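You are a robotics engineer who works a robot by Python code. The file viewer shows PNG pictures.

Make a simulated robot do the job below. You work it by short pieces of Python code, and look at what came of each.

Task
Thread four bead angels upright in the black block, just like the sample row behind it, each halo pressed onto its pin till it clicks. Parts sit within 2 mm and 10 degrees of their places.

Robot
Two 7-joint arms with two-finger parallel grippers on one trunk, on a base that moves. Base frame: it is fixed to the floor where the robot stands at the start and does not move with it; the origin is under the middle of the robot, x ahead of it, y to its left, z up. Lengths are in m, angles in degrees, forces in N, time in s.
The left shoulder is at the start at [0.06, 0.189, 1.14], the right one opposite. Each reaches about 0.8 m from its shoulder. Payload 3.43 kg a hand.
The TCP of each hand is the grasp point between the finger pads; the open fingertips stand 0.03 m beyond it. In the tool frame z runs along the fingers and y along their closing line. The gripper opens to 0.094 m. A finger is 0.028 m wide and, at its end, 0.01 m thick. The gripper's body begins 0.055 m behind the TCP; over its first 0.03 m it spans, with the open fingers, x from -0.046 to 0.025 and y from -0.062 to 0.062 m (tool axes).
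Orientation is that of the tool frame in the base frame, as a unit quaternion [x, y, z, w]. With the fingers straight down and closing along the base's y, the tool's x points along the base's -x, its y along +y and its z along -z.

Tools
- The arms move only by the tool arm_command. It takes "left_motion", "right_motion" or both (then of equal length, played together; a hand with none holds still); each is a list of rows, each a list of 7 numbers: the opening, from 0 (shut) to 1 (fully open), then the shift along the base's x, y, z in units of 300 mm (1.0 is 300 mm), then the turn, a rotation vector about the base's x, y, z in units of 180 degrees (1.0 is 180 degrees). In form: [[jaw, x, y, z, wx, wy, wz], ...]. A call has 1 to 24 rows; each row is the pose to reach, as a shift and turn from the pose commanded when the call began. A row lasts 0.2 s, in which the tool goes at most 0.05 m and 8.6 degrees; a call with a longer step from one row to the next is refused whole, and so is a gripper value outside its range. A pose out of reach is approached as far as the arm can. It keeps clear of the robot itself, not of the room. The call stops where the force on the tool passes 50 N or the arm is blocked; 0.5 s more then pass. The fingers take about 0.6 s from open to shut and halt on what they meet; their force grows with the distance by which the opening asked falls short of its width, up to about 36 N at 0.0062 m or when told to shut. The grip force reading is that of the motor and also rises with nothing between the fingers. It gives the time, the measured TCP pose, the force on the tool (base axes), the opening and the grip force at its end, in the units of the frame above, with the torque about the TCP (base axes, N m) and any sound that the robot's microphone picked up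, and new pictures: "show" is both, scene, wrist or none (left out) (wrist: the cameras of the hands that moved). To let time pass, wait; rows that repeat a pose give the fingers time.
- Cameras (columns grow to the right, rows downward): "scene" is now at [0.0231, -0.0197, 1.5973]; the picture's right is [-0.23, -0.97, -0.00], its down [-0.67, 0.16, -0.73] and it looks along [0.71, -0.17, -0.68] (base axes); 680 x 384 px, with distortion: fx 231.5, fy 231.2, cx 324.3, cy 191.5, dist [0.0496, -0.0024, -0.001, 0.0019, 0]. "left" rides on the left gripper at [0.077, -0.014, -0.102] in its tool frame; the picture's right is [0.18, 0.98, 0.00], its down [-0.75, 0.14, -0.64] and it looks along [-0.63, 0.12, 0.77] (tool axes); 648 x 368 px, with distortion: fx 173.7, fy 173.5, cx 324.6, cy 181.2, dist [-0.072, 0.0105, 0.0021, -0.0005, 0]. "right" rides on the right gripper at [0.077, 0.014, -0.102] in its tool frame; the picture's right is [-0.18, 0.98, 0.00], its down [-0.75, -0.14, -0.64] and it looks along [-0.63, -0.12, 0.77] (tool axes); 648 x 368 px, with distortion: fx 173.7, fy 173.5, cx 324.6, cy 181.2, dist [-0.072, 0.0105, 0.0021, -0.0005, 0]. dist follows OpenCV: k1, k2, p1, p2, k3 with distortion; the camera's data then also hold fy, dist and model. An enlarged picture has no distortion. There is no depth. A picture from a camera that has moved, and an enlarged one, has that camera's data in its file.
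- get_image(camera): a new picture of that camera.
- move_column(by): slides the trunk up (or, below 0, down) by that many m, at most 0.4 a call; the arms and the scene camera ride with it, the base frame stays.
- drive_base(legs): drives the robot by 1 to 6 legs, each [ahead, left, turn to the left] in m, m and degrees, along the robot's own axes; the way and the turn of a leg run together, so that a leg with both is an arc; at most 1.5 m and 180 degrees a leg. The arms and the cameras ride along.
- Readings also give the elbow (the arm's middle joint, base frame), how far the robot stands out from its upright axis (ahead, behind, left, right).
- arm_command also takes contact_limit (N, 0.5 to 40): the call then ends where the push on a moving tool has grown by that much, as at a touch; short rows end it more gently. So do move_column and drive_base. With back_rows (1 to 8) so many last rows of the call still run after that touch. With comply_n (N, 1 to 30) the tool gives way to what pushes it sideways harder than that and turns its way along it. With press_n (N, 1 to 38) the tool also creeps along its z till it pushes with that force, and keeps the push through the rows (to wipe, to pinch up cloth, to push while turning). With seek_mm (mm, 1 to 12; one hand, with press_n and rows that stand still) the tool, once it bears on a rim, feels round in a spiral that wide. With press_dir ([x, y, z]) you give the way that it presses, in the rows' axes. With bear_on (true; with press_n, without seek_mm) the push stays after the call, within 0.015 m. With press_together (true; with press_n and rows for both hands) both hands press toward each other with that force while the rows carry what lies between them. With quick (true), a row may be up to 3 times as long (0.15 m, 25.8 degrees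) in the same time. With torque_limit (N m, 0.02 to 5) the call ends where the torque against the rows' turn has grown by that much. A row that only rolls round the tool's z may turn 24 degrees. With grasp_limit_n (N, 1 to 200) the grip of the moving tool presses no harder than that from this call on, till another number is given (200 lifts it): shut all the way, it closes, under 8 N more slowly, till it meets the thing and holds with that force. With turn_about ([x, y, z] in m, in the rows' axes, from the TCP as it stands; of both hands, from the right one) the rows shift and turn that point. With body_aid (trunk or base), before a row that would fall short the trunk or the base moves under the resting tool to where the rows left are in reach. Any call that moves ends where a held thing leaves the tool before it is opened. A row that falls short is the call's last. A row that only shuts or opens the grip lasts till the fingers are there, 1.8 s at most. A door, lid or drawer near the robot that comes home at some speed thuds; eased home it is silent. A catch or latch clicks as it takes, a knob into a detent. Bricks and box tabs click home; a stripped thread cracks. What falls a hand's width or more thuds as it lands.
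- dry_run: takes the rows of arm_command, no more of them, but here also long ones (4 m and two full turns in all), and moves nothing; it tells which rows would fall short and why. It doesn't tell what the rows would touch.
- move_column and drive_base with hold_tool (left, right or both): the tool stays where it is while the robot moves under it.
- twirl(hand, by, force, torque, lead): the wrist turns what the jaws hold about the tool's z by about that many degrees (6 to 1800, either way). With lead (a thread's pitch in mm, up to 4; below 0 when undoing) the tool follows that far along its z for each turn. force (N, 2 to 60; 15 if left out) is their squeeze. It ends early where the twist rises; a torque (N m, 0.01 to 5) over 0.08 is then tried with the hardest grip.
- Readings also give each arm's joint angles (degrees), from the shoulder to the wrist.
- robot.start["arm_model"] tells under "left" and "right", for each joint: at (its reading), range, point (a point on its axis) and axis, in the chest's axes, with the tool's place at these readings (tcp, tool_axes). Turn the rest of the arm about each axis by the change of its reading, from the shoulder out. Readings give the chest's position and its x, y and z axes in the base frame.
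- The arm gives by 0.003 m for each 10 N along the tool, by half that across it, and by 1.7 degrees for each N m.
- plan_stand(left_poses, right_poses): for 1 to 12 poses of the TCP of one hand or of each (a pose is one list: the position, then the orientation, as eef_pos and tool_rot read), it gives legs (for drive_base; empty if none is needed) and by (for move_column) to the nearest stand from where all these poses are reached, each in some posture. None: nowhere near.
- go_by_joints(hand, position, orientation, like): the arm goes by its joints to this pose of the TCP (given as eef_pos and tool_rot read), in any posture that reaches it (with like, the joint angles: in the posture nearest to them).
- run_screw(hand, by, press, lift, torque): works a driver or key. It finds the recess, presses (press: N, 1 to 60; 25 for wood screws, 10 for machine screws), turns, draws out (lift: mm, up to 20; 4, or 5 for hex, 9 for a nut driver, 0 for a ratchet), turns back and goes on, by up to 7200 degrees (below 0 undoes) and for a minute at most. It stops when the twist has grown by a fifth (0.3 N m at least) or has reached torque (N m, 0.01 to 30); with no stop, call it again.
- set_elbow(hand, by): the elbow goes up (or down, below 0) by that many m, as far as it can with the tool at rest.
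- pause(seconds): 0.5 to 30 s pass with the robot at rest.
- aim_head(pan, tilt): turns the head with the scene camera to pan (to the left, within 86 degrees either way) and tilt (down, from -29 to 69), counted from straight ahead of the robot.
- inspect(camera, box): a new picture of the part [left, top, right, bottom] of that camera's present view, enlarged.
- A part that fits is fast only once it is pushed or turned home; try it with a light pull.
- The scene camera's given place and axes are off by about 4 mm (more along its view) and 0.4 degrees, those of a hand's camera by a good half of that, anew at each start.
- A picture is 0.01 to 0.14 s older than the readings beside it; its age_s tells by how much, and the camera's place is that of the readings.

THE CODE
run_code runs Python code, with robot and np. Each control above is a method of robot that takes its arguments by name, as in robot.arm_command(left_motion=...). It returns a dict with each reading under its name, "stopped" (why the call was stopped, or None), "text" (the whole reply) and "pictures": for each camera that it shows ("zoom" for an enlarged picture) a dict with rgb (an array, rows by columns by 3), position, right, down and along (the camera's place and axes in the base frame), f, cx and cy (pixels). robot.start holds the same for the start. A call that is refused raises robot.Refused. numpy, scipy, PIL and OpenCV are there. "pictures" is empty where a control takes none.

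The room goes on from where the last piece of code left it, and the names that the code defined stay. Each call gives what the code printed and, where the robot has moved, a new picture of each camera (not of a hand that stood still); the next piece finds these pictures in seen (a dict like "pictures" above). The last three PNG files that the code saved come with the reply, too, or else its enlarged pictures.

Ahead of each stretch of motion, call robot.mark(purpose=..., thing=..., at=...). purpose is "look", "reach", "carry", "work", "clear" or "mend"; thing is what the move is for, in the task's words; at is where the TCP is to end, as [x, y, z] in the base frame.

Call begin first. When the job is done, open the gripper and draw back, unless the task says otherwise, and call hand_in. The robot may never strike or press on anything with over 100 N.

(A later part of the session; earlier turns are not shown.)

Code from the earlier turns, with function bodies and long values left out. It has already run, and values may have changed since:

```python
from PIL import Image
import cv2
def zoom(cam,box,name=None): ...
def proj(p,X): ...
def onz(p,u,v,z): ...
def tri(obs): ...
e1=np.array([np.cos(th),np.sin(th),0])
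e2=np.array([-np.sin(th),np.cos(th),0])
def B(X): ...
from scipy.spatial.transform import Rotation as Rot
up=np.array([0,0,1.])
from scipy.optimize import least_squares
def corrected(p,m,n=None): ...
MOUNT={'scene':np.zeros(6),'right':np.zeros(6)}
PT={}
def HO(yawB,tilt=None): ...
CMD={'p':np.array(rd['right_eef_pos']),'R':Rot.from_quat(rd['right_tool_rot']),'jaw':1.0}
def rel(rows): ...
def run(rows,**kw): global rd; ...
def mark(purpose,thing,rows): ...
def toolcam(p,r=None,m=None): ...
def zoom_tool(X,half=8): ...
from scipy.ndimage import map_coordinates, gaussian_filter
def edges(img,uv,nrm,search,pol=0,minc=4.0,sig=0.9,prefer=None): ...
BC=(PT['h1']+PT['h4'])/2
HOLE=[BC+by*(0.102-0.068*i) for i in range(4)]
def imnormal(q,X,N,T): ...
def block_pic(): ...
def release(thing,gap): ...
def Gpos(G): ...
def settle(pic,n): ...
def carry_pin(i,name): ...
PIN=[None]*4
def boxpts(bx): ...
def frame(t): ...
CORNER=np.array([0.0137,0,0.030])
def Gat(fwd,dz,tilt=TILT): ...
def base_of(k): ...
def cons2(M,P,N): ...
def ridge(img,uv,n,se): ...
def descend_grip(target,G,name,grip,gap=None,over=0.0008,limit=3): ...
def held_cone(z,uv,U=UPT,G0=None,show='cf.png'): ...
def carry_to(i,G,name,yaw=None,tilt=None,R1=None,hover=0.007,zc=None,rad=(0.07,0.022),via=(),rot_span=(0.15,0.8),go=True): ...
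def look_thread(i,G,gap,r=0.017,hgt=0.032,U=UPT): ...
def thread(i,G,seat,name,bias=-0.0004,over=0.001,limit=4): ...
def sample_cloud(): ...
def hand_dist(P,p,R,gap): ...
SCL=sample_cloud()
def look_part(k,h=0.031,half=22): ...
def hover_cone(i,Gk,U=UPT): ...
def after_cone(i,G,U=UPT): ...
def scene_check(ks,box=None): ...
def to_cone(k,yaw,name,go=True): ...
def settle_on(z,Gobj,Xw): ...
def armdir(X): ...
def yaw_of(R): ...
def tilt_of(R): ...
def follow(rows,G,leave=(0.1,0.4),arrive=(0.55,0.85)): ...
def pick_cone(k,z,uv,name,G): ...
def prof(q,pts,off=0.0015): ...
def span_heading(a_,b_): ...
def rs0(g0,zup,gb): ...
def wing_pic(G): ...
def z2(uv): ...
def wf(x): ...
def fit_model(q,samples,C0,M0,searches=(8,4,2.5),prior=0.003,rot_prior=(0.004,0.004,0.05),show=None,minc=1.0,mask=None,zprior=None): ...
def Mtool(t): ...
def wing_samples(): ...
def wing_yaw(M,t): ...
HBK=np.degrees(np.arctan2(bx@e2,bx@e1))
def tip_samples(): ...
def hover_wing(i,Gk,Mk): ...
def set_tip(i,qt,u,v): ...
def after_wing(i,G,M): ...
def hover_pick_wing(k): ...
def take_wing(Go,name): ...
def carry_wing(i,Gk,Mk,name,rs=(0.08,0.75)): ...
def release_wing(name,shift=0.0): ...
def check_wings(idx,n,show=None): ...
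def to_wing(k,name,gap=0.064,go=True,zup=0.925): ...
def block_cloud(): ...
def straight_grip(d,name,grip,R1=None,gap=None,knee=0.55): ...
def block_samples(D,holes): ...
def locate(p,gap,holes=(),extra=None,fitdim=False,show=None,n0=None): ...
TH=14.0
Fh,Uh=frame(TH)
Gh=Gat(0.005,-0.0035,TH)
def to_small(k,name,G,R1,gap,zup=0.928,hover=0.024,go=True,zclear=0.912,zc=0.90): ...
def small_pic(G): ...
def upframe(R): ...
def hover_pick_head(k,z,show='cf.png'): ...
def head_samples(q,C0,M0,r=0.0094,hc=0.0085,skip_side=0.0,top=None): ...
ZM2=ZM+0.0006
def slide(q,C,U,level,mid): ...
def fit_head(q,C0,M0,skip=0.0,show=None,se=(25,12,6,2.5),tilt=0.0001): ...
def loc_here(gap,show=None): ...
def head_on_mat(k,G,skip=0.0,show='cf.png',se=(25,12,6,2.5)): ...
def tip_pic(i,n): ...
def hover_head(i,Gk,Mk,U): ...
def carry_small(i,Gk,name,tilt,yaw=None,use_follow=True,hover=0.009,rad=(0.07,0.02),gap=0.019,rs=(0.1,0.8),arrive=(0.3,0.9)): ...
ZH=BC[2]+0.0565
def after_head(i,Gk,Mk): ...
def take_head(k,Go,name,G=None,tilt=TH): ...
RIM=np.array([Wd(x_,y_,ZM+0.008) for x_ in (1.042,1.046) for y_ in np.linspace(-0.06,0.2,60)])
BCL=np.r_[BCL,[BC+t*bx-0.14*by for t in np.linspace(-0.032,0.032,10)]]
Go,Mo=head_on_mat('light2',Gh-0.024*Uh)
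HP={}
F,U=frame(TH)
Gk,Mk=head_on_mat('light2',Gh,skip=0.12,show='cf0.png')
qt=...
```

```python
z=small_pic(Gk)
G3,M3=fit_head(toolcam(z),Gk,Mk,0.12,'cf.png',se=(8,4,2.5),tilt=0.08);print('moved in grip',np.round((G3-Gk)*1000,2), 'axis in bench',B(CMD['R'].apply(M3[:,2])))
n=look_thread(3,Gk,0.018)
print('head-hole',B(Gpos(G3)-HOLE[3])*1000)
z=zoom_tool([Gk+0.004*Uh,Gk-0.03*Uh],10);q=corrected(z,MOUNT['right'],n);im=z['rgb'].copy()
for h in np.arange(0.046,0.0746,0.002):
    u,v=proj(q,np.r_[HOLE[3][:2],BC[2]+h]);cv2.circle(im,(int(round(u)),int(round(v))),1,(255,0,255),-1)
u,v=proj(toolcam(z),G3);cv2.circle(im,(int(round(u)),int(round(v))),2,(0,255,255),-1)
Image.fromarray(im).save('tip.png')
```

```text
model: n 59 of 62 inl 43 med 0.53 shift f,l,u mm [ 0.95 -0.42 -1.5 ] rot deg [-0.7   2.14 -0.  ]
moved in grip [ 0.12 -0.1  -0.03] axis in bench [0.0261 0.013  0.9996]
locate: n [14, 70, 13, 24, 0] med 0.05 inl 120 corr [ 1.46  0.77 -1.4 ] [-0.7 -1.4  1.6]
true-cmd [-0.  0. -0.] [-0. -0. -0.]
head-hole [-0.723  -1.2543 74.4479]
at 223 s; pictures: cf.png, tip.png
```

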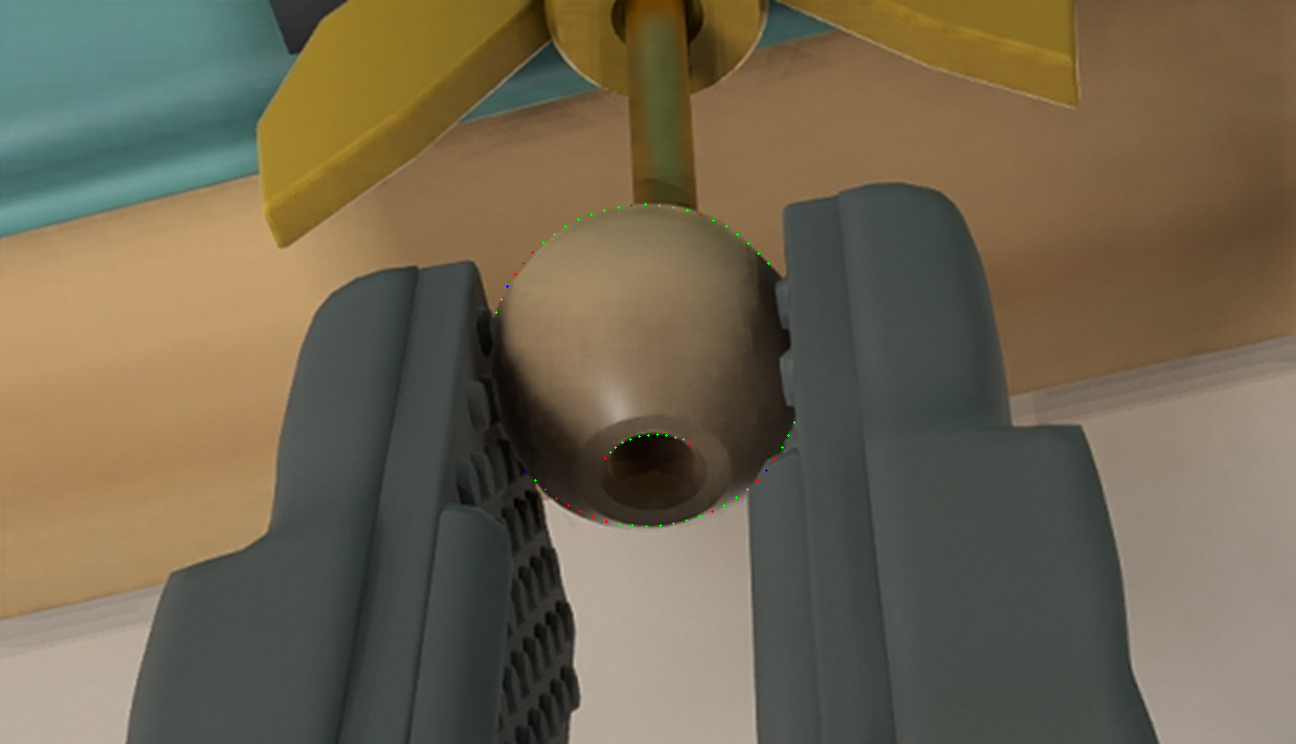

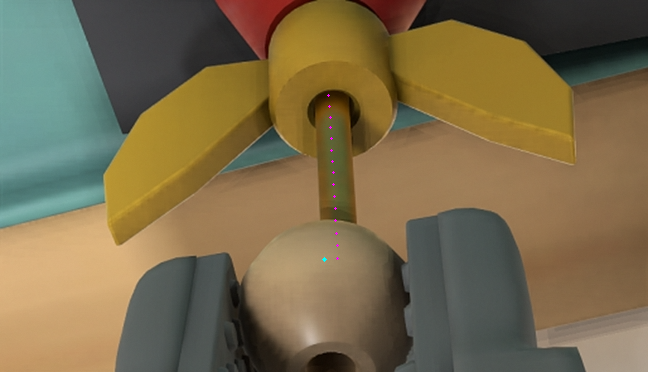

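```python
d=np.r_[PIN[3][:2],ZH]-Gpos(G3);print(B(d)*1000)
g0=CMD['p'].copy();lat=d*[1,1,0]-0.0001*e1;R=CMD['R']
rows=[(0.0,g0+lat*a_-z_*up,R) for a_,z_ in [(0.6,-0.0004),(1,-0.0002),(1,0.001),(1,0.0035),(1,0.007),(1,0.0115),(1,0.0155),(1,-d[2])]]
mark('carry','light head',rows);run(rows,contact_limit=3)
after_head(3,Gk,Mk)
```

```text
[  0.9227   1.4439 -17.9479]
t 225.4 stop None tcp [0.9862 0.1395 0.9255] err mm [-3.  -0.5 -0.1] deg [-0.01 -0.07 -0.03] F [-0.4  0.5 -0.5] gap 0.0166 grip 10.0 q [96.6, 47.5, 15.0, 74.1, 0.8, 28.8, -2.9] chest z 1.1491
    ["right joints allow a turn about the tool's z of: [170.0, -160.0]"]
locate: n [18, 70, 13, 24, 0] med 0.05 inl 125 corr [-0.69  0.18 -0.43] [-0.3 -0.6  0.3]
true-cmd [-0.2 -0.4  1.4] [ 0.12 -0.08  0.06]
head - hole [ 0.0327 -0.0935 57.9007]
at 225 s; pictures: scene, right, 592_zoom.png, 594_zoom.png
```

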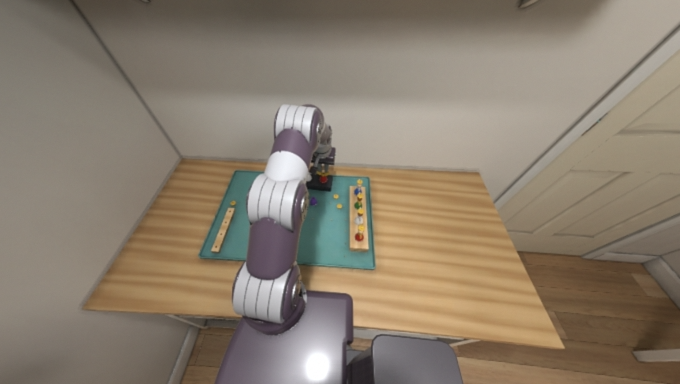

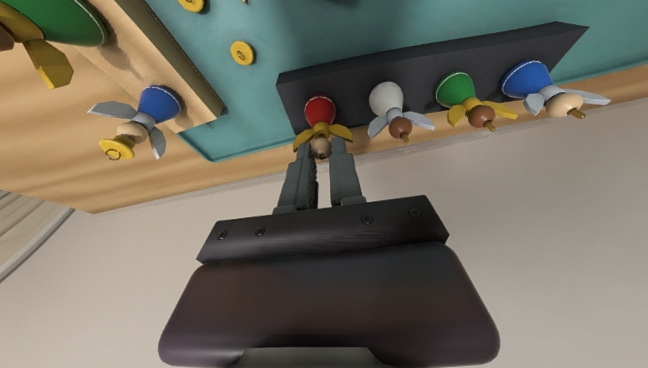

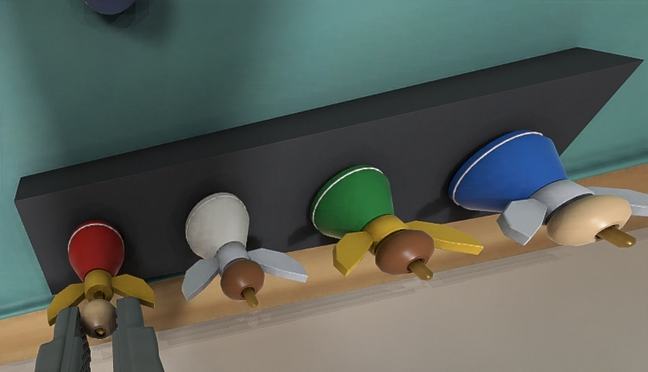

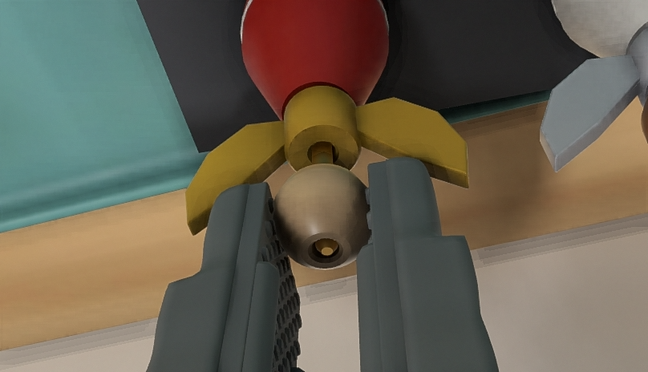

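```python
release('light head',0.0235)
pic=block_pic();n=locate(pic,0.0235);settle(pic,n)
HP['c_n']=n
HP['c_3']=zoom('right',[220,35,265,72]);HP['c_s']=zoom('right',[88,125,150,168]);HP['c_4']=zoom('right',[170,0,215,25])
for k in ('c_3','c_s'): Image.fromarray(HP[k]['rgb']).save(k+'.png')
```

```text
t 226.5 stop None tcp [0.9862 0.1391 0.9259] err mm [-2.8 -0.5 -1.1] deg [-0.13  0.01 -0.09] F [-0.3  1.3  3.1] gap 0.0234 grip 0.1 q [96.7, 47.6, 14.9, 74.0, 0.9, 29.0, -3.0] chest z 1.1491
    ["right joints allow a turn about the tool's z of: [170.0, -160.0]"]
locate: n [18, 70, 13, 24, 0] med 0.05 inl 124 corr [-0.66  0.54 -1.14] [-0.5 -0.4  0.9]
true-cmd [-0.  -0.  -0.4] [0.02 0.02 0.02]
at 226 s; pictures: scene, right, c_3.png, c_s.png
```

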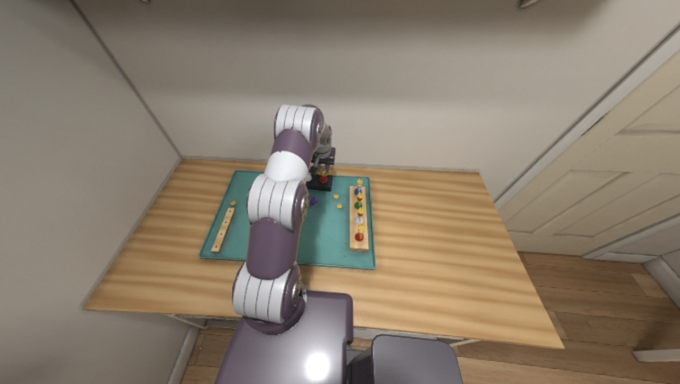

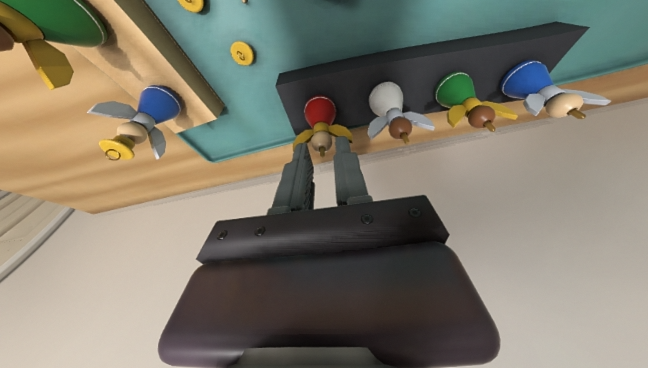

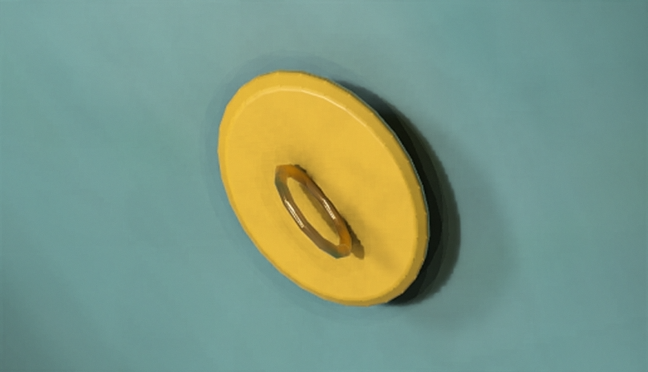

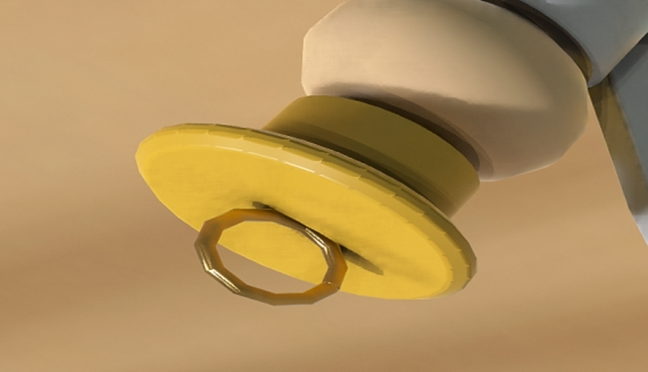

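```python
HM=dict(rd=0.0107,h1=0.007,h2=0.009,rh=0.0065,hc=0.0128,rr=0.004)
def halo_curves(C,M,psi,m=None):
    m=m or HM;t=np.linspace(0,2*np.pi,72,endpoint=False);c,s=np.cos(t),np.sin(t);o=0*t
    L=[np.c_[m['rd']*c,m['rd']*s,o+m['h2']],np.c_[m['rd']*c,m['rd']*s,o+m['h1']],np.c_[m['rh']*c,m['rh']*s,o]]
    a=np.radians(psi);L.append(np.c_[m['rr']*c*np.cos(a),m['rr']*c*np.sin(a),m['hc']+m['rr']*s][::2])
    return [C+l@M.T for l in L]
MB=np.array([e1,e2,up]).T
def draw_halo(q,C,M,psi,m=None,sc=1):
    im=cv2.resize(q['rgb'],None,fx=sc,fy=sc,interpolation=cv2.INTER_CUBIC).copy()
    for X,col in zip(halo_curves(C,M,psi,m),[(255,0,255),(0,0,255),(255,0,0),(0,255,255)]):
        for u,v in proj(q,X): cv2.circle(im,(int(round((u+.5)*sc-.5)),int(round((v+.5)*sc-.5))),1,col,-1)
    return im
qa3=corrected(HP['a_3'],MOUNT['right'],HP['a_n']);qc3=corrected(HP['c_3'],MOUNT['right'],HP['c_n']);qa2=corrected(HP['a_2'],MOUNT['right'],HP['a_n']);qb2=corrected(HP['b_2'],MOUNT['right'])
print(tri([(qa3,317,183),(qc3,323,188)]), B(tri([(qa3,317,183),(qc3,323,188)])[0]), B(tri([(qa3,319,219),(qc3,314,212)])[0]))
C3=np.r_[PT['halo3'][:2],ZM2];C2=np.r_[PT['halo2'][:2],ZM2]
ims=[draw_halo(qa3,C3,MB,0),draw_halo(qc3,C3,MB,0),draw_halo(qa2,C2,MB,-20),draw_halo(qb2,C2,MB,-20)]
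print([i.shape for i in ims])
Image.fromarray(np.vstack([np.hstack(ims[:2]),np.hstack(ims[2:])])).save('m.png')
Image.fromarray(HP['b_s']['rgb']).save('b_s.png')
```

```text
(array([ 0.8815, -0.2867,  0.8138]), [0.0007681294471081553, 0.0007681294471081555]) [0.9235 0.0805 0.8138] [0.9242 0.0803 0.8186]
[(372, 648, 3), (372, 648, 3), (372, 648, 3), (372, 648, 3)]
at 226 s; pictures: m.png, b_s.png
```

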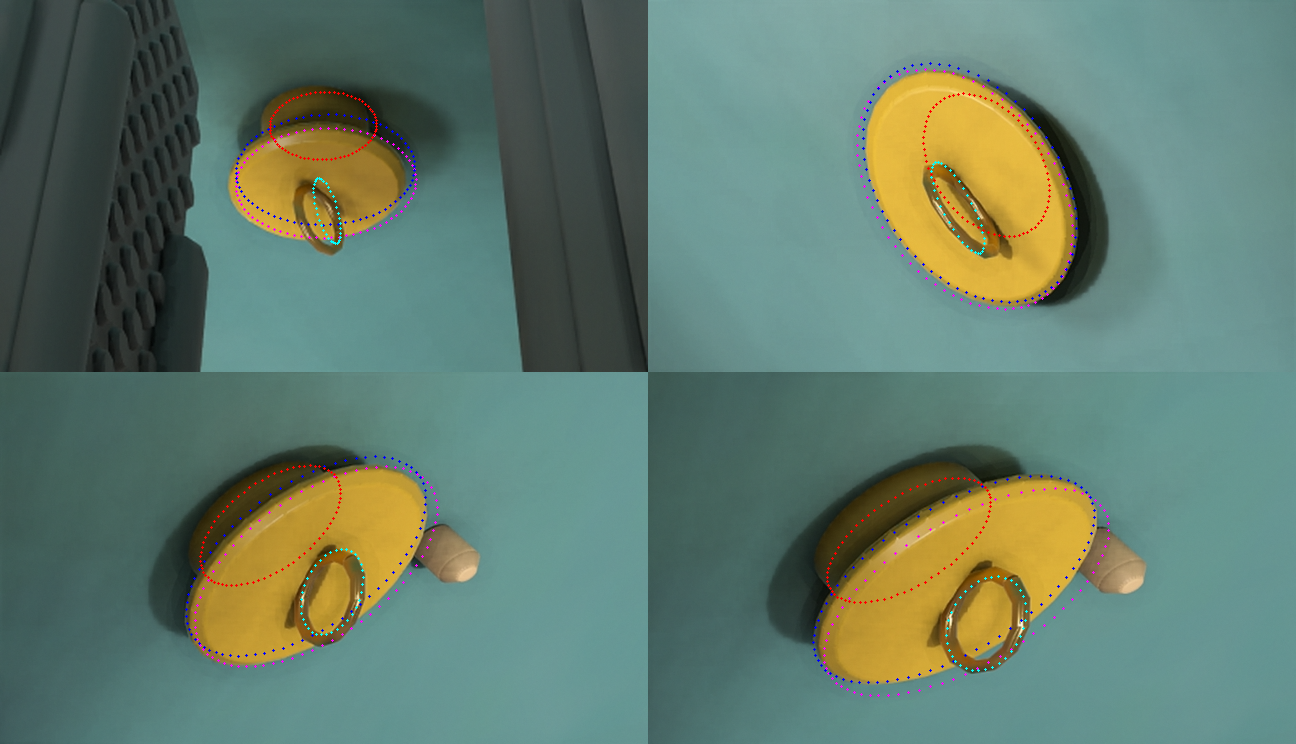

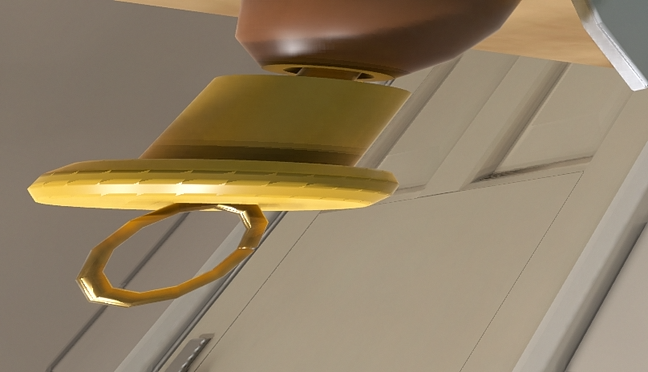

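```python
HD=np.array([0.0092,0.0012,0.0080,0.0065,0.0135,0.0043,0.0005]) # rim major r, rim tube r, rim height, hub r, ring height, ring r, ring tube r
def halo_pts(q,C,M,D):
    """M columns: ring direction, ring normal, up. returns X,N,T,kind in q's frame"""
    Rm,rt,hd,rh,hc,rr,r2=D;o=q['position'];a,b,u=M.T;out=[]
    t=np.linspace(0,2*np.pi,72,endpoint=False)+0.02;c,s=np.cos(t)[:,None],np.sin(t)[:,None]
    def sil(P,Tn,Nr,r,sg=1):
        v=P-o;w=np.cross(Tn,v);w/=np.linalg.norm(w,axis=1,keepdims=True);w*=np.sign((w*Nr).sum(1,keepdims=True))*sg
        return P+r*w,w,Tn
    Nr=c*a+s*b;Tn=-s*a+c*b
    out.append(sil(C+hd*u+Rm*Nr,Tn,Nr,rt))
    out.append(sil(C+rh*Nr,Tn,Nr,0))
    Nq=(c*a+s*u)[::2];Tq=(-s*a+c*u)[::2]
    out.append(sil(C+hc*u+rr*Nq,Tq,Nq,r2));out.append(sil(C+hc*u+rr*Nq,Tq,Nq,r2,-1))
    K=np.concatenate([np.full(len(x[0]),i) for i,x in enumerate(out)])
    return [np.concatenate([x[j] for x in out]) for j in range(3)]+[K]
def halo_vis(q,C,M,D):
    X,N,T,K=halo_pts(q,C,M,D);o=q['position'];u=M[:,2];Rm,rt,hd,rh,hc,rr,r2=D
    ok=np.ones(len(X),bool)
    d=X-o;tt=((C+hd*u-o)@u)/(d@u);P=o+tt[:,None]*d;hid=(np.linalg.norm(P-C-hd*u,axis=1)<Rm+rt*1.9)&(tt<1)
    v=o-C;v-=u*(v@u);v/=np.linalg.norm(v)
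    ok&=~((K==1)&(hid|(((X-C)@v)<0.15*rh)))
    ok&=~((K>=2)&(((X-C)@u)<hd+rt+0.0008))
    uv=proj(q,X);ring=uv[K==2];dr=np.linalg.norm(uv[:,None]-ring[None],axis=2).min(1)
    ok&=~((K==0)&(dr<10))
    return ok
def yawM(psi,M0=MB): return M0@Rot.from_euler('z',psi,degrees=True).as_matrix()
def fit_halos(views,X0,D0,freeD=True,searches=(12,6,3,2.5),show=None):
    """views: (q, index of halo, mask); X0: list of [x,y,z,psi]"""
    nv=len(views);nh=len(X0);x=np.r_[np.ravel(X0),D0,np.zeros(3*nv)];x0=x.copy()
    def get(x,j):
        q,h=views[j][:2];return q,x[4*h:4*h+3]+x[4*nh+7+3*j:4*nh+10+3*j],yawM(x[4*h+3]),x[4*nh:4*nh+7]
    for se in searches:
        T_=[]
        for j in range(nv):
            q,C,M,D=get(x,j);X,N,T,K=halo_pts(q,C,M,D);uv,n=imnormal(q,X,N,T)
            off,ok,st=edges(q['rgb'].astype(float),uv,n,se,0,2.0,prefer=se);ok&=halo_vis(q,C,M,D)
            if se>7: ok&=K<2
            T_.append((uv+off[:,None]*n,n,ok))
        def f(x):
            r=[]
            for j in range(nv):
                q,C,M,D=get(x,j);tg,n,ok=T_[j];r.append(((proj(q,halo_pts(q,C,M,D)[0][ok])-tg[ok])*n[ok]).sum(1)/0.7)
            return np.r_[np.concatenate(r),(x-x0)[:4*nh]/np.tile([0.005,0.005,0.0005,30],nh),(x-x0)[4*nh:4*nh+7]/(0.001 if freeD else 1e-7),x[4*nh+7:]/0.0005]
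        s=least_squares(f,x,x_scale=np.r_[np.tile([.001,.001,.001,5],nh),np.full(7+3*nv,0.001)],loss='cauchy',f_scale=1.5);x=s.x
    ims=[]
    for j in range(nv):
        q,C,M,D=get(x,j);tg,n,ok=T_[j];U=proj(q,halo_pts(q,C,M,D)[0][ok]);r=((U-tg[ok])*n[ok]).sum(1);im=q['rgb'].copy()
        for (a_,b_),rr in zip(U,r): cv2.circle(im,(int(round(a_)),int(round(b_))),1,(0,255,0) if abs(rr)<1.2 else (255,0,0),-1)
        ims.append(im);print(j,int(ok.sum()),'med',round(float(np.median(np.abs(r))),2))
    if show:
        if len(ims)%2: ims.append(0*ims[0])
        Image.fromarray(np.vstack([np.hstack(ims[i:i+2]) for i in range(0,len(ims),2)])).save(show)
    return x[:4*nh].reshape(-1,4),x[4*nh:4*nh+7],x[4*nh+7:].reshape(-1,3)
c3=np.r_[onz(qa3,317,183,0.8138)[:2],ZM2];c2=np.r_[onz(qa2,307,193,0.8138)[:2],ZM2]
Xh,Dh,dv=fit_halos([(qa3,0),(qc3,0),(qa2,1),(qb2,1)],[np.r_[c3,5],np.r_[c2,-20]],HD,show='m.png')
print([ (B(x[:3]),x[3]) for x in Xh]);print(Dh*1000);print(dv*1000)
```

```text
0 121 med 0.29
1 105 med 0.43
2 122 med 0.36
3 117 med 0.25
[(array([0.9237, 0.0814, 0.8054]), np.float64(-0.5662962045227873)), (array([0.8787, 0.2247, 0.8052]), np.float64(-23.969811128620734))]
[ 9.1532  1.3064  9.504   6.451  13.3486  4.1603  0.3772]
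[[-1.9633 -0.1963  0.2822]
 [ 0.2959  0.2149 -0.2474]
 [ 0.0115 -0.2789  0.202 ]
 [-0.0204  0.2714 -1.0103]]
at 226 s; pictures: m.png
```

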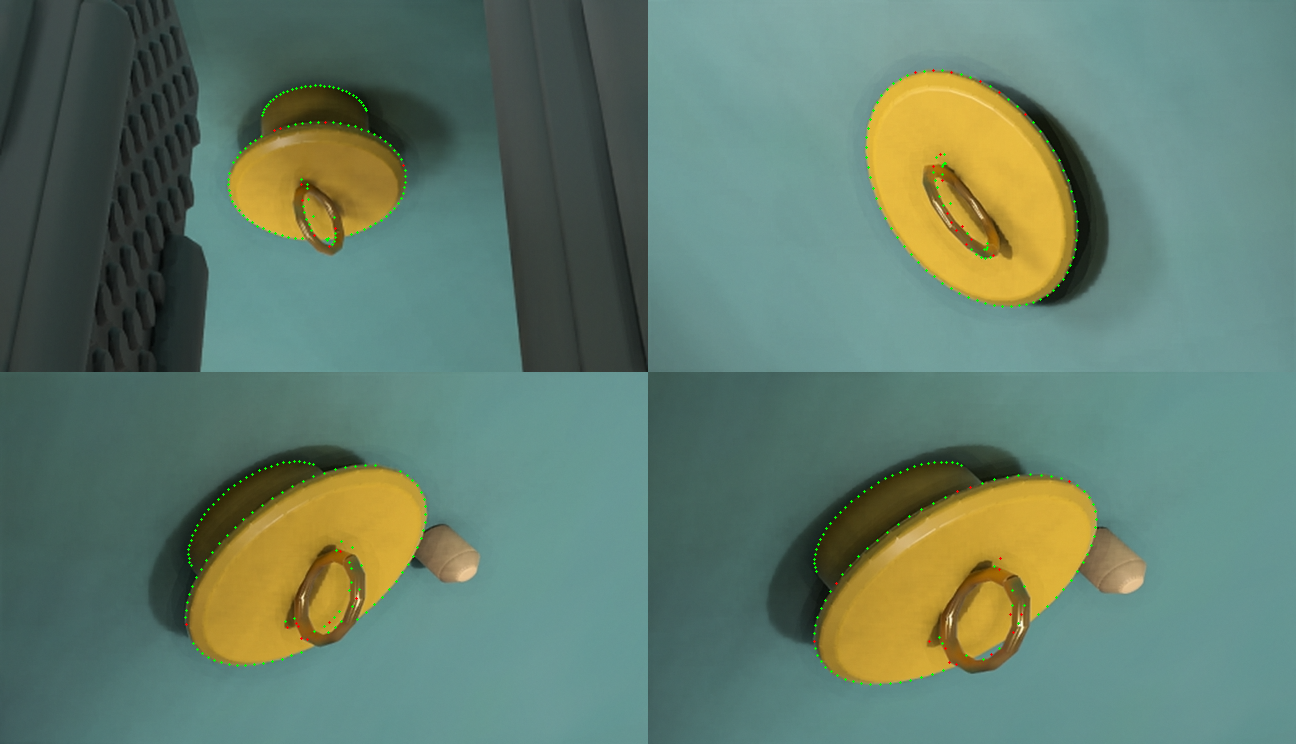

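```python
HD=np.array([0.00915,0.0013,0.0095,0.00645,0.0150,0.0043,0.00055])
Xh[0,:3]+=[-0.001,0,0];Xh[0,3]=6
Xh,Dh,dv=fit_halos([(qa3,0),(qc3,0),(qa2,1),(qb2,1)],Xh,HD,searches=(12,8,5,3,2.5),show='m.png')
print([ (B(x[:3]),x[3]) for x in Xh]);print(Dh*1000);print(dv*1000)
```

```text
0 152 med 0.3
1 115 med 0.34
2 134 med 0.25
3 139 med 0.27
[(array([0.9237, 0.0814, 0.8054]), np.float64(11.995121605129196)), (array([0.8787, 0.2247, 0.8051]), np.float64(-40.817784456317156))]
[10.3131  0.105   9.9952  6.4403 14.7926  4.0784  0.5516]
[[-1.9384 -0.2204  0.3015]
 [ 0.3053  0.2209 -0.3097]
 [ 0.049  -0.2652  0.3272]
 [-0.0499  0.265  -0.8122]]
at 226 s; pictures: m.png
```

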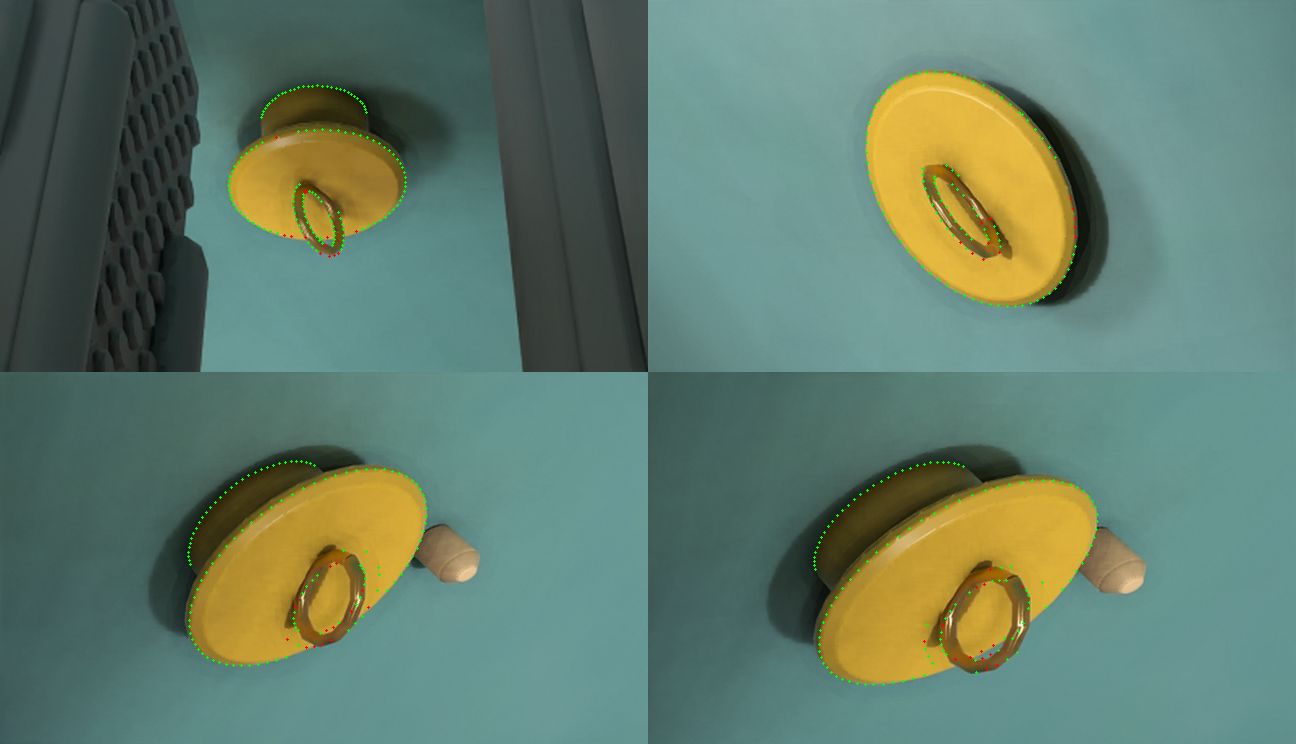

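```python
HD=np.array([0.00915,0.0013,0.0095,0.00645,0.0148,0.0042,0.00055])
def ring_score(q,C,M,hc,rr):
    img=q.setdefault('sm',gaussian_filter(q['rgb'].astype(float),(1,1,0)))
    t=np.radians(np.linspace(-50,230,40));c,s=np.cos(t)[:,None],np.sin(t)[:,None];a,b,u=M.T
    X=C+hc*u+rr*(c*a+s*u);uv,n=imnormal(q,X,c*a+s*u,-s*a+c*u)
    w=q['f']*0.0011/((C-q['position'])@q['along'])
    def g(P): return np.stack([map_coordinates(img[...,k],[P[:,1],P[:,0]],order=1,mode='nearest') for k in range(3)],1)
    c0=g(uv);return np.minimum(np.minimum(np.linalg.norm(c0-g(uv+w*n),axis=1),np.linalg.norm(c0-g(uv-w*n),axis=1)),60).mean()
def ring_yaw(q,C,M0,rng=np.arange(-90,90,1.0),hc=None,rr=None):
    s=np.array([ring_score(q,C,yawM(p_,M0),hc or HD[4],rr or HD[5]) for p_ in rng]);s2=gaussian_filter(s,1.0,mode='nearest')
    pk=[i for i in np.argsort(-s2) if (i==0 or s2[i]>=s2[i-1]) and (i==len(s)-1 or s2[i]>=s2[i+1])][:2]
    return [(float(rng[i]),round(float(s2[i]),1)) for i in pk]
def halo_body(q,C0,M0,se=(14,7,3,2.5),show=None,tilt=1e-4,side=0.0,prior=0.01,zprior=None):
    X,N,T,K=halo_pts(q,C0,M0,HD);ok=halo_vis(q,C0,M0,HD)&(K<2)
    if side: ok&=~((K==0)&(np.abs(((X-C0)@M0)[:,1])>(1-side)*0.01045))
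    return fit_model(q,(((X-C0)@M0)[ok],(N@M0)[ok],(T@M0)[ok]),C0,M0,searches=se,rot_prior=(tilt,tilt,1e-4),prior=prior,show=show,minc=2.0,zprior=zprior)
V=[(qa3,0),(qc3,0),(qa2,1),(qb2,1)];Cs=[]
for j,(q,h) in enumerate(V):
    C,M=halo_body(q,Xh[h,:3]+dv[j],yawM([12,-20][h]),se=(5,3,2.5),zprior=0.0005);Cs.append(C)
best=[]
for hc in (0.0140,0.0144,0.0148,0.0152):
    for rr in (0.0038,0.0040,0.0042,0.0044):
        r=[ring_yaw(q,C,MB,np.arange(-60,40,2.0),hc,rr)[0] for (q,h),C in zip(V,Cs)];best.append((sum(x[1] for x in r),hc,rr,r))
for b in sorted(best,reverse=True)[:4]: print(b)
```

```text
model: n 98 of 100 inl 91 med 0.25 shift f,l,u mm [-0.19  0.12  0.2 ] rot deg [-0. -0.  0.]
model: n 70 of 72 inl 67 med 0.4 shift f,l,u mm [-0.    0.13  0.39] rot deg [-0.  0.  0.]
model: n 91 of 95 inl 86 med 0.28 shift f,l,u mm [ 0.01 -0.02  0.04] rot deg [-0.  0.  0.]
model: n 99 of 100 inl 90 med 0.25 shift f,l,u mm [ 0.05  0.06 -0.07] rot deg [ 0. -0. -0.]
(222.1, 0.0148, 0.0038, [(12.0, 56.8), (14.0, 54.6), (-18.0, 54.7), (-18.0, 56.0)])
(218.0, 0.0148, 0.004, [(10.0, 57.8), (14.0, 50.8), (-14.0, 54.1), (-14.0, 55.3)])
(213.8, 0.0152, 0.0038, [(12.0, 55.0), (12.0, 51.9), (-16.0, 53.6), (-16.0, 53.3)])
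(212.7, 0.0144, 0.004, [(16.0, 57.7), (12.0, 48.6), (-16.0, 53.3), (-16.0, 53.1)])
at 226 s; pictures: none, as the robot has not moved
```

```python
HD=np.array([0.00915,0.0013,0.0095,0.00645,0.0148,0.0039,0.00055])
qas=corrected(HP['a_s'],MOUNT['right'],HP['a_n']);qbs=corrected(HP['b_s'],MOUNT['right']);qcs=corrected(HP['c_s'],MOUNT['right'],HP['c_n'])
X,e=tri([(qas,290,258),(qbs,175,256)]);print(B(X),e)
for q,(u,v),nm in ((qas,(290,258),'s1.png'),(qcs,(270,256),'s2.png')):
    C0=onz(q,u,v,X[2])-0.0148*up
    C,M=halo_body(q,C0,MB,se=(25,14,7,3,2.5),show=nm);print(B(C),(C[2]-BC[2])*1000,ring_yaw(q,C,MB))
print([k for k in PT],[ (k,B(PT[k])) for k in PT if k.startswith('halo')])
```

```text
[ 0.7928 -0.0142  0.9157] [0.0002276308578941405, 0.00022763085789405732]
model: n 78 of 100 inl 61 med 0.36 shift f,l,u mm [-1.34  7.45  1.59] rot deg [-0. -0. -0.]
[ 0.7913 -0.0067  0.9025] 68.46910609130819 [(-6.0, 55.9), (28.0, 55.6)]
model: n 99 of 102 inl 72 med 0.44 shift f,l,u mm [ 0.23 -0.13 -0.05] rot deg [-0. -0. -0.]
[ 0.9293 -0.0069  0.9009] 66.83144358692562 [(-2.0, 55.2), (-18.0, 50.5)]
['Sblue', 'Sgreen', 'Sred', 'Swhite', 'bBL', 'bBR', 'bFL', 'bFR', 'black', 'blue', 'dark1', 'dark2', 'g1F', 'g1N', 'g2L', 'g2R', 'gold1', 'gold2', 'green', 'h1', 'h2', 'h3', 'h4', 'halo1', 'halo2', 'halo3', 'halo4', 'light1', 'light2', 'p1b', 'p1t', 'p2b', 'p2t', 'p3b', 'p3t', 'p4b', 'p4t', 'pg1', 'pg2', 'pg3', 'pg4', 'purple', 'red', 's1L', 's1R', 's2F', 's2N', 'silver1', 'silver2', 'white', 'fA', 'fB', 'red_old', 'WT', 'RC', 'SC'] [('halo1', array([0.859 , 0.5021, 0.8146])), ('halo2', array([0.88  , 0.2259, 0.8146])), ('halo3', array([0.9238, 0.0808, 0.8146])), ('halo4', array([0.8743, 0.0652, 0.8146]))]
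at 226 s; pictures: s1.png, s2.png
```

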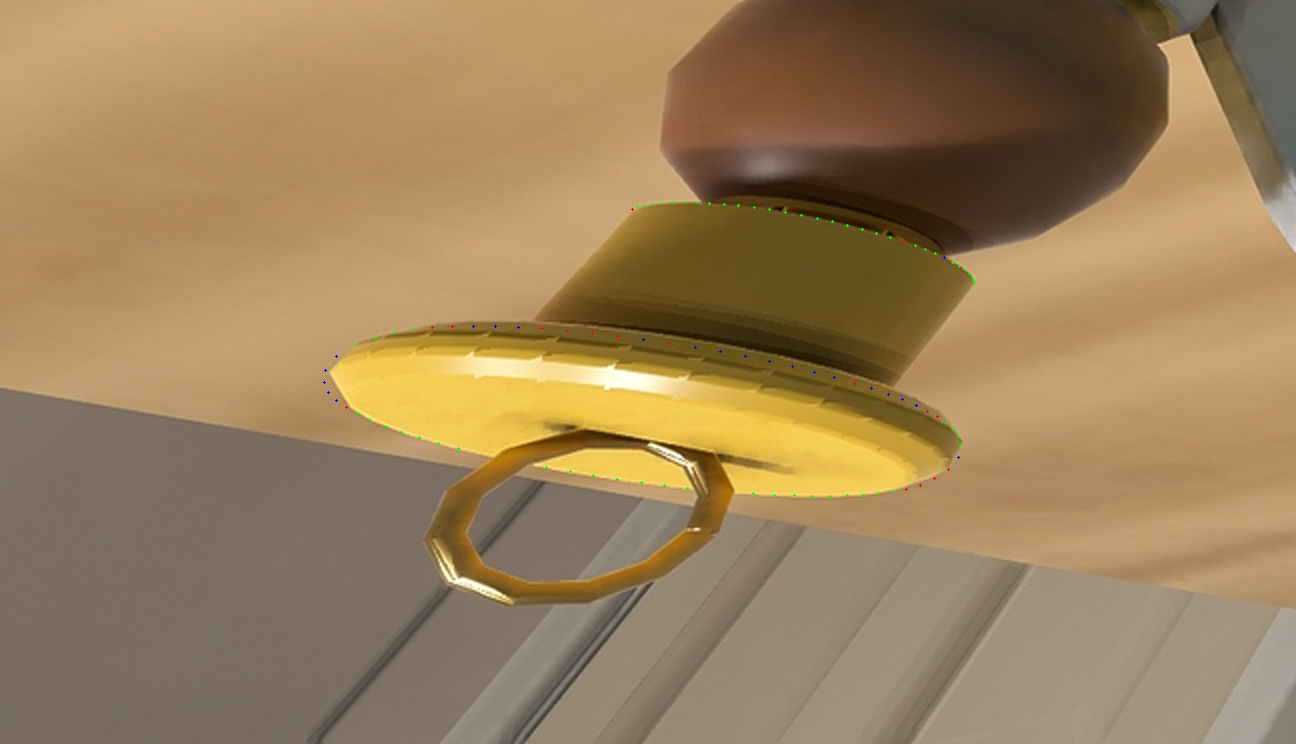

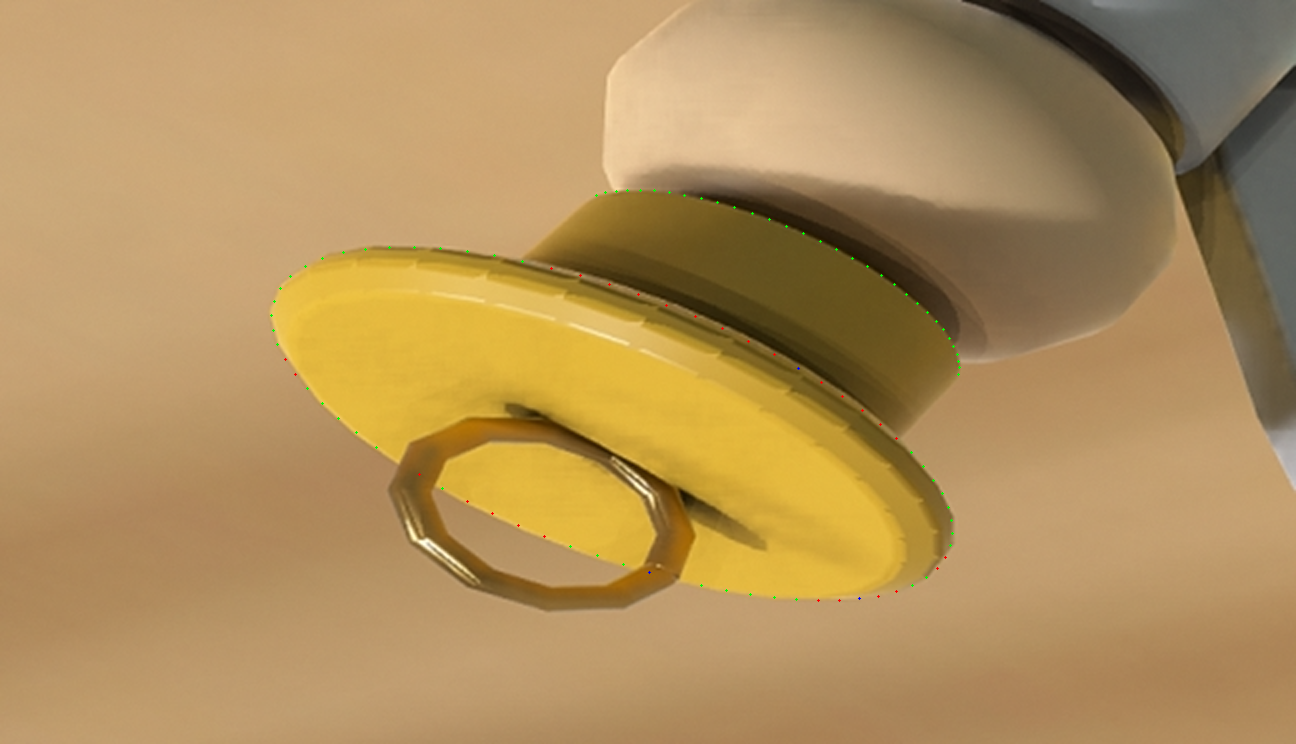

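```python
PT['halo3']=np.r_[Xh[0,:2],0.8149];PT['halo2']=np.r_[Xh[1,:2],0.8149]
qc4=corrected(HP['c_4'],MOUNT['right'],HP['c_n']);Image.fromarray(HP['c_4']['rgb']).save('c_4.png')
PSI={'halo3':12.0,'halo2':-17.0,'halo1':40.0,'halo4':5.0}
TL=12.0;Fl,Ul=frame(TL);Gl=Gat(0.009,-0.003,TL)
def halo_cloud(Cb):
    t=np.linspace(0,2*np.pi,36,endpoint=False);o=0*t
    return np.r_[Cb+np.c_[0.0105*np.cos(t),0.0105*np.sin(t),o+0.0108],Cb+np.c_[0.004*np.cos(t),0.004*np.sin(t),o+0.0193]]
print(BCL[:,2].max(),SCL[:,2].max(),[ (k,B(PT[k])) for k in ('pg1','pg2','pg3','pg4','purple','black')])
def others(k,left): return np.concatenate([BCL,SCL,RIM]+[halo_cloud(np.r_[PT[j][:2],ZM2]) for j in left if j!=k])
for k,i in (('halo3',3),('halo4',3),('halo4',2),('halo2',1),('halo1',0)):
    D=HBK+90-PSI[k]
    for dl in (D,D-180):
        for ph in (-40,-25,-4,10,25,40):
            pk=ph-dl
            if abs(pk-armdir(PT[k]))>85: continue
            R=HO(pk,TL);p=np.r_[PT[k][:2],ZM2]-R.apply(Gl);c=hand_dist(others(k,['halo1','halo2','halo3','halo4']),p,R,0.031)
            R2=HO(ph,TL);p2=np.r_[HOLE[i][:2],BC[2]+0.061]-R2.apply(Gl)
            t2=robot.dry_run(right_motion=rel([(0,p2+0.04*up,R2),(0,p2,R2)]))['text']
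            print(k,i,'arm',round(armdir(PT[k])),round(armdir(HOLE[i])),'pick',round(pk),'place',ph,min(c,key=c.get),min(c.values()),'|',t2[:90])
```

```text
0.9085680782477663 0.923 [('pg1', array([0.6648, 0.0384, 0.8083])), ('pg2', array([0.715 , 0.0385, 0.8083])), ('pg3', array([0.7651, 0.0387, 0.8083])), ('pg4', array([0.8154, 0.0389, 0.8083])), ('purple', array([0.8911, 0.174 , 0.8357])), ('black', array([0.8077, 0.2431, 0.8185]))]
halo3 3 arm -14 -6 pick -99 place -25 body 5.5 | every row is in reach
halo3 3 arm -14 -6 pick -78 place -4 fing 0.6 | every row is in reach
halo3 3 arm -14 -6 pick -64 place 10 fing 3.4 | every row is in reach
halo3 3 arm -14 -6 pick -49 place 25 fing 4.0 | every row is in reach
halo3 3 arm -14 -6 pick -34 place 40 fing 2.0 | every row is in reach
halo3 3 arm -14 -6 pick 66 place -40 cam 0.0 | every row is in reach
halo4 3 arm -18 -6 pick -85 place -4 fing 11.7 | every row is in reach
halo4 3 arm -18 -6 pick -71 place 10 fing 14.5 | every row is in reach
halo4 3 arm -18 -6 pick -56 place 25 body 11.5 | every row is in reach
halo4 3 arm -18 -6 pick -41 place 40 body 4.3 | every row is in reach
halo4 3 arm -18 -6 pick 59 place -40 cam 0.0 | every row is in reach
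halo4 2 arm -18 1 pick -85 place -4 fing 11.7 | every row is in reach
halo4 2 arm -18 1 pick -71 place 10 fing 14.5 | every row is in reach
halo4 2 arm -18 1 pick -56 place 25 body 11.5 | every row is in reach
halo4 2 arm -18 1 pick -41 place 40 body 4.3 | every row is in reach
halo4 2 arm -18 1 pick 59 place -40 cam 0.0 | every row is in reach
halo2 1 arm 3 8 pick -78 place 25 fing 47.2 | every row is in reach
halo2 1 arm 3 8 pick -63 place 40 fing 47.2 | every row is in reach
halo2 1 arm 3 8 pick 37 place -40 fing 50.0 | every row is in reach
halo2 1 arm 3 8 pick 52 place -25 fing 47.3 | every row is in reach
halo2 1 arm 3 8 pick 73 place -4 fing 47.7 | every row is in reach
halo2 1 arm 3 8 pick 87 place 10 fing 49.7 | every row is in reach
halo1 0 arm 37 15 pick -36 place 10 fing 145.3 | every row is in reach
halo1 0 arm 37 15 pick -21 place 25 body 138.5 | every row is in reach
halo1 0 arm 37 15 pick -6 place 40 body 129.9 | every row is in reach
halo1 0 arm 37 15 pick 94 place -40 body 118.1 | every row is in reach
halo1 0 arm 37 15 pick 109 place -25 cam 102.7 | every row is in reach
at 226 s; pictures: scene, c_4.png
```

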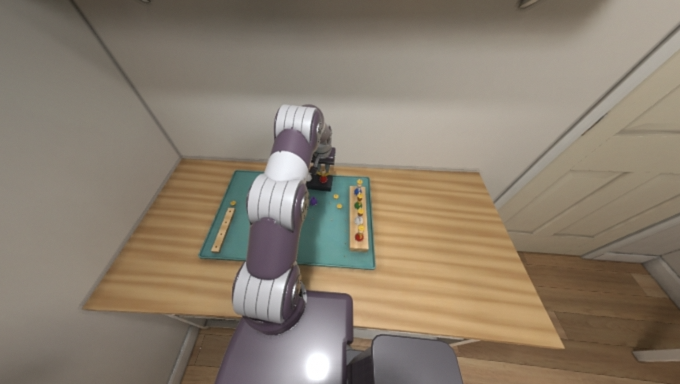

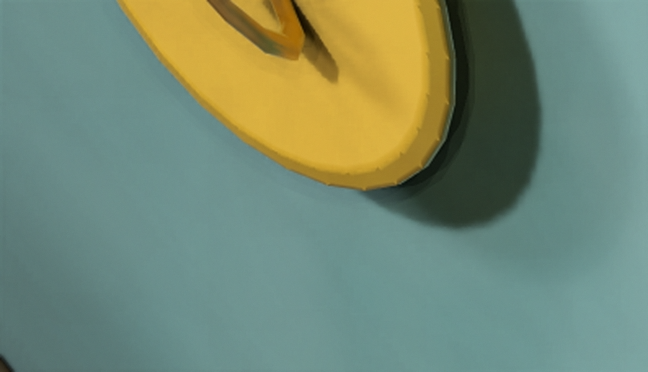

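```python
for k in ('halo3','halo4'):
  for tl in (12,16):
    G_=Gat(0.009,-0.003,tl)
    for pk in (-85,-75,-65,-55,-45,-35,-25):
        R=HO(pk,tl);p=np.r_[PT[k][:2],ZM2]-R.apply(G_);out=[]
        for nm,cl in (('blk',BCL),('smp',SCL),('rim',RIM),('oth',halo_cloud(np.r_[PT['halo4' if k=='halo3' else 'halo3'][:2],ZM2]))):
            c=hand_dist(cl,p,R,0.029);out.append(f"{nm} {min(c,key=c.get)} {min(c.values())}")
        print(k,tl,pk,out)
qa4=corrected(HP['a_4'],MOUNT['right'],HP['a_n'])
C4=np.r_[PT['halo4'][:2],ZM2];C,M=halo_body(qc4,C4,MB,se=(25,14,7,3,2.5),show='cf.png',zprior=0.0003);print(B(C))
Image.fromarray(np.hstack([draw_halo(qc4,C,MB,p_,dict(rd=0.01045,h1=0.0095,h2=0.0095,rh=0.00645,hc=0.0148,rr=0.0039))[:200,100:500] for p_ in (-10,5,20)])).save('m.png')
```

```text
halo3 12 -85 ['blk fing 4.1', 'smp body 45.4', 'rim fing 86.8', 'oth fing 14.6']
halo3 12 -75 ['blk fing 2.3', 'smp body 39.9', 'rim fing 85.2', 'oth fing 15.3']
halo3 12 -65 ['blk fing 4.2', 'smp body 38.4', 'rim fing 84.6', 'oth fing 13.7']
halo3 12 -55 ['blk fing 5.1', 'smp body 34.1', 'rim fing 85.1', 'oth fing 11.7']
halo3 12 -45 ['blk fing 4.7', 'smp body 25.8', 'rim fing 86.7', 'oth fing 11.4']
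halo3 12 -35 ['blk fing 3.3', 'smp body 20.2', 'rim fing 88.1', 'oth fing 13.0']
halo3 12 -25 ['blk fing 2.7', 'smp body 18.4', 'rim fing 90.3', 'oth fing 16.6']
halo3 16 -85 ['blk fing 2.2', 'smp body 51.2', 'rim fing 87.3', 'oth fing 14.6']
halo3 16 -75 ['blk fing 2.3', 'smp body 44.9', 'rim fing 86.0', 'oth fing 15.8']
halo3 16 -65 ['blk fing 4.2', 'smp body 41.6', 'rim fing 85.7', 'oth fing 13.8']
halo3 16 -55 ['blk fing 5.1', 'smp body 40.3', 'rim fing 86.5', 'oth fing 11.3']
halo3 16 -45 ['blk fing 4.7', 'smp body 31.8', 'rim fing 87.2', 'oth fing 10.7']
halo3 16 -35 ['blk fing 3.3', 'smp body 25.0', 'rim fing 88.6', 'oth fing 12.0']
halo3 16 -25 ['blk fing 4.0', 'smp body 21.6', 'rim fing 90.8', 'oth fing 15.4']
halo4 12 -85 ['blk fing 52.3', 'smp body 30.1', 'rim fing 135.3', 'oth fing 12.3']
halo4 12 -75 ['blk fing 54.1', 'smp body 26.0', 'rim fing 133.7', 'oth fing 14.4']
halo4 12 -65 ['blk fing 55.8', 'smp body 19.1', 'rim fing 133.1', 'oth fing 15.5']
halo4 12 -55 ['blk fing 54.7', 'smp body 10.8', 'rim fing 133.6', 'oth fing 13.7']
halo4 12 -45 ['blk fing 52.8', 'smp body 4.5', 'rim fing 135.2', 'oth fing 10.8']
halo4 12 -35 ['blk fing 52.5', 'smp body 5.1', 'rim fing 137.4', 'oth fing 9.8']
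halo4 12 -25 ['blk fing 54.1', 'smp body 9.4', 'rim fing 139.6', 'oth fing 10.9']
halo4 16 -85 ['blk fing 51.7', 'smp body 36.3', 'rim fing 135.7', 'oth fing 12.1']
halo4 16 -75 ['blk fing 54.1', 'smp body 32.1', 'rim fing 134.4', 'oth fing 14.7']
halo4 16 -65 ['blk fing 55.8', 'smp body 25.2', 'rim fing 134.1', 'oth fing 15.5']
halo4 16 -55 ['blk fing 54.7', 'smp body 17.0', 'rim fing 134.9', 'oth fing 13.7']
halo4 16 -45 ['blk fing 53.2', 'smp body 10.2', 'rim fing 136.6', 'oth fing 10.9']
halo4 16 -35 ['blk fing 53.4', 'smp body 7.1', 'rim fing 137.9', 'oth fing 9.9']
halo4 16 -25 ['blk fing 55.3', 'smp body 9.4', 'rim fing 140.1', 'oth fing 11.2']
model: n 31 of 72 inl 27 med 0.3 shift f,l,u mm [0.88 1.31 0.86] rot deg [-0. -0. -0.]
[0.8752 0.0665 0.8062]
at 226 s; pictures: cf.png, m.png
```

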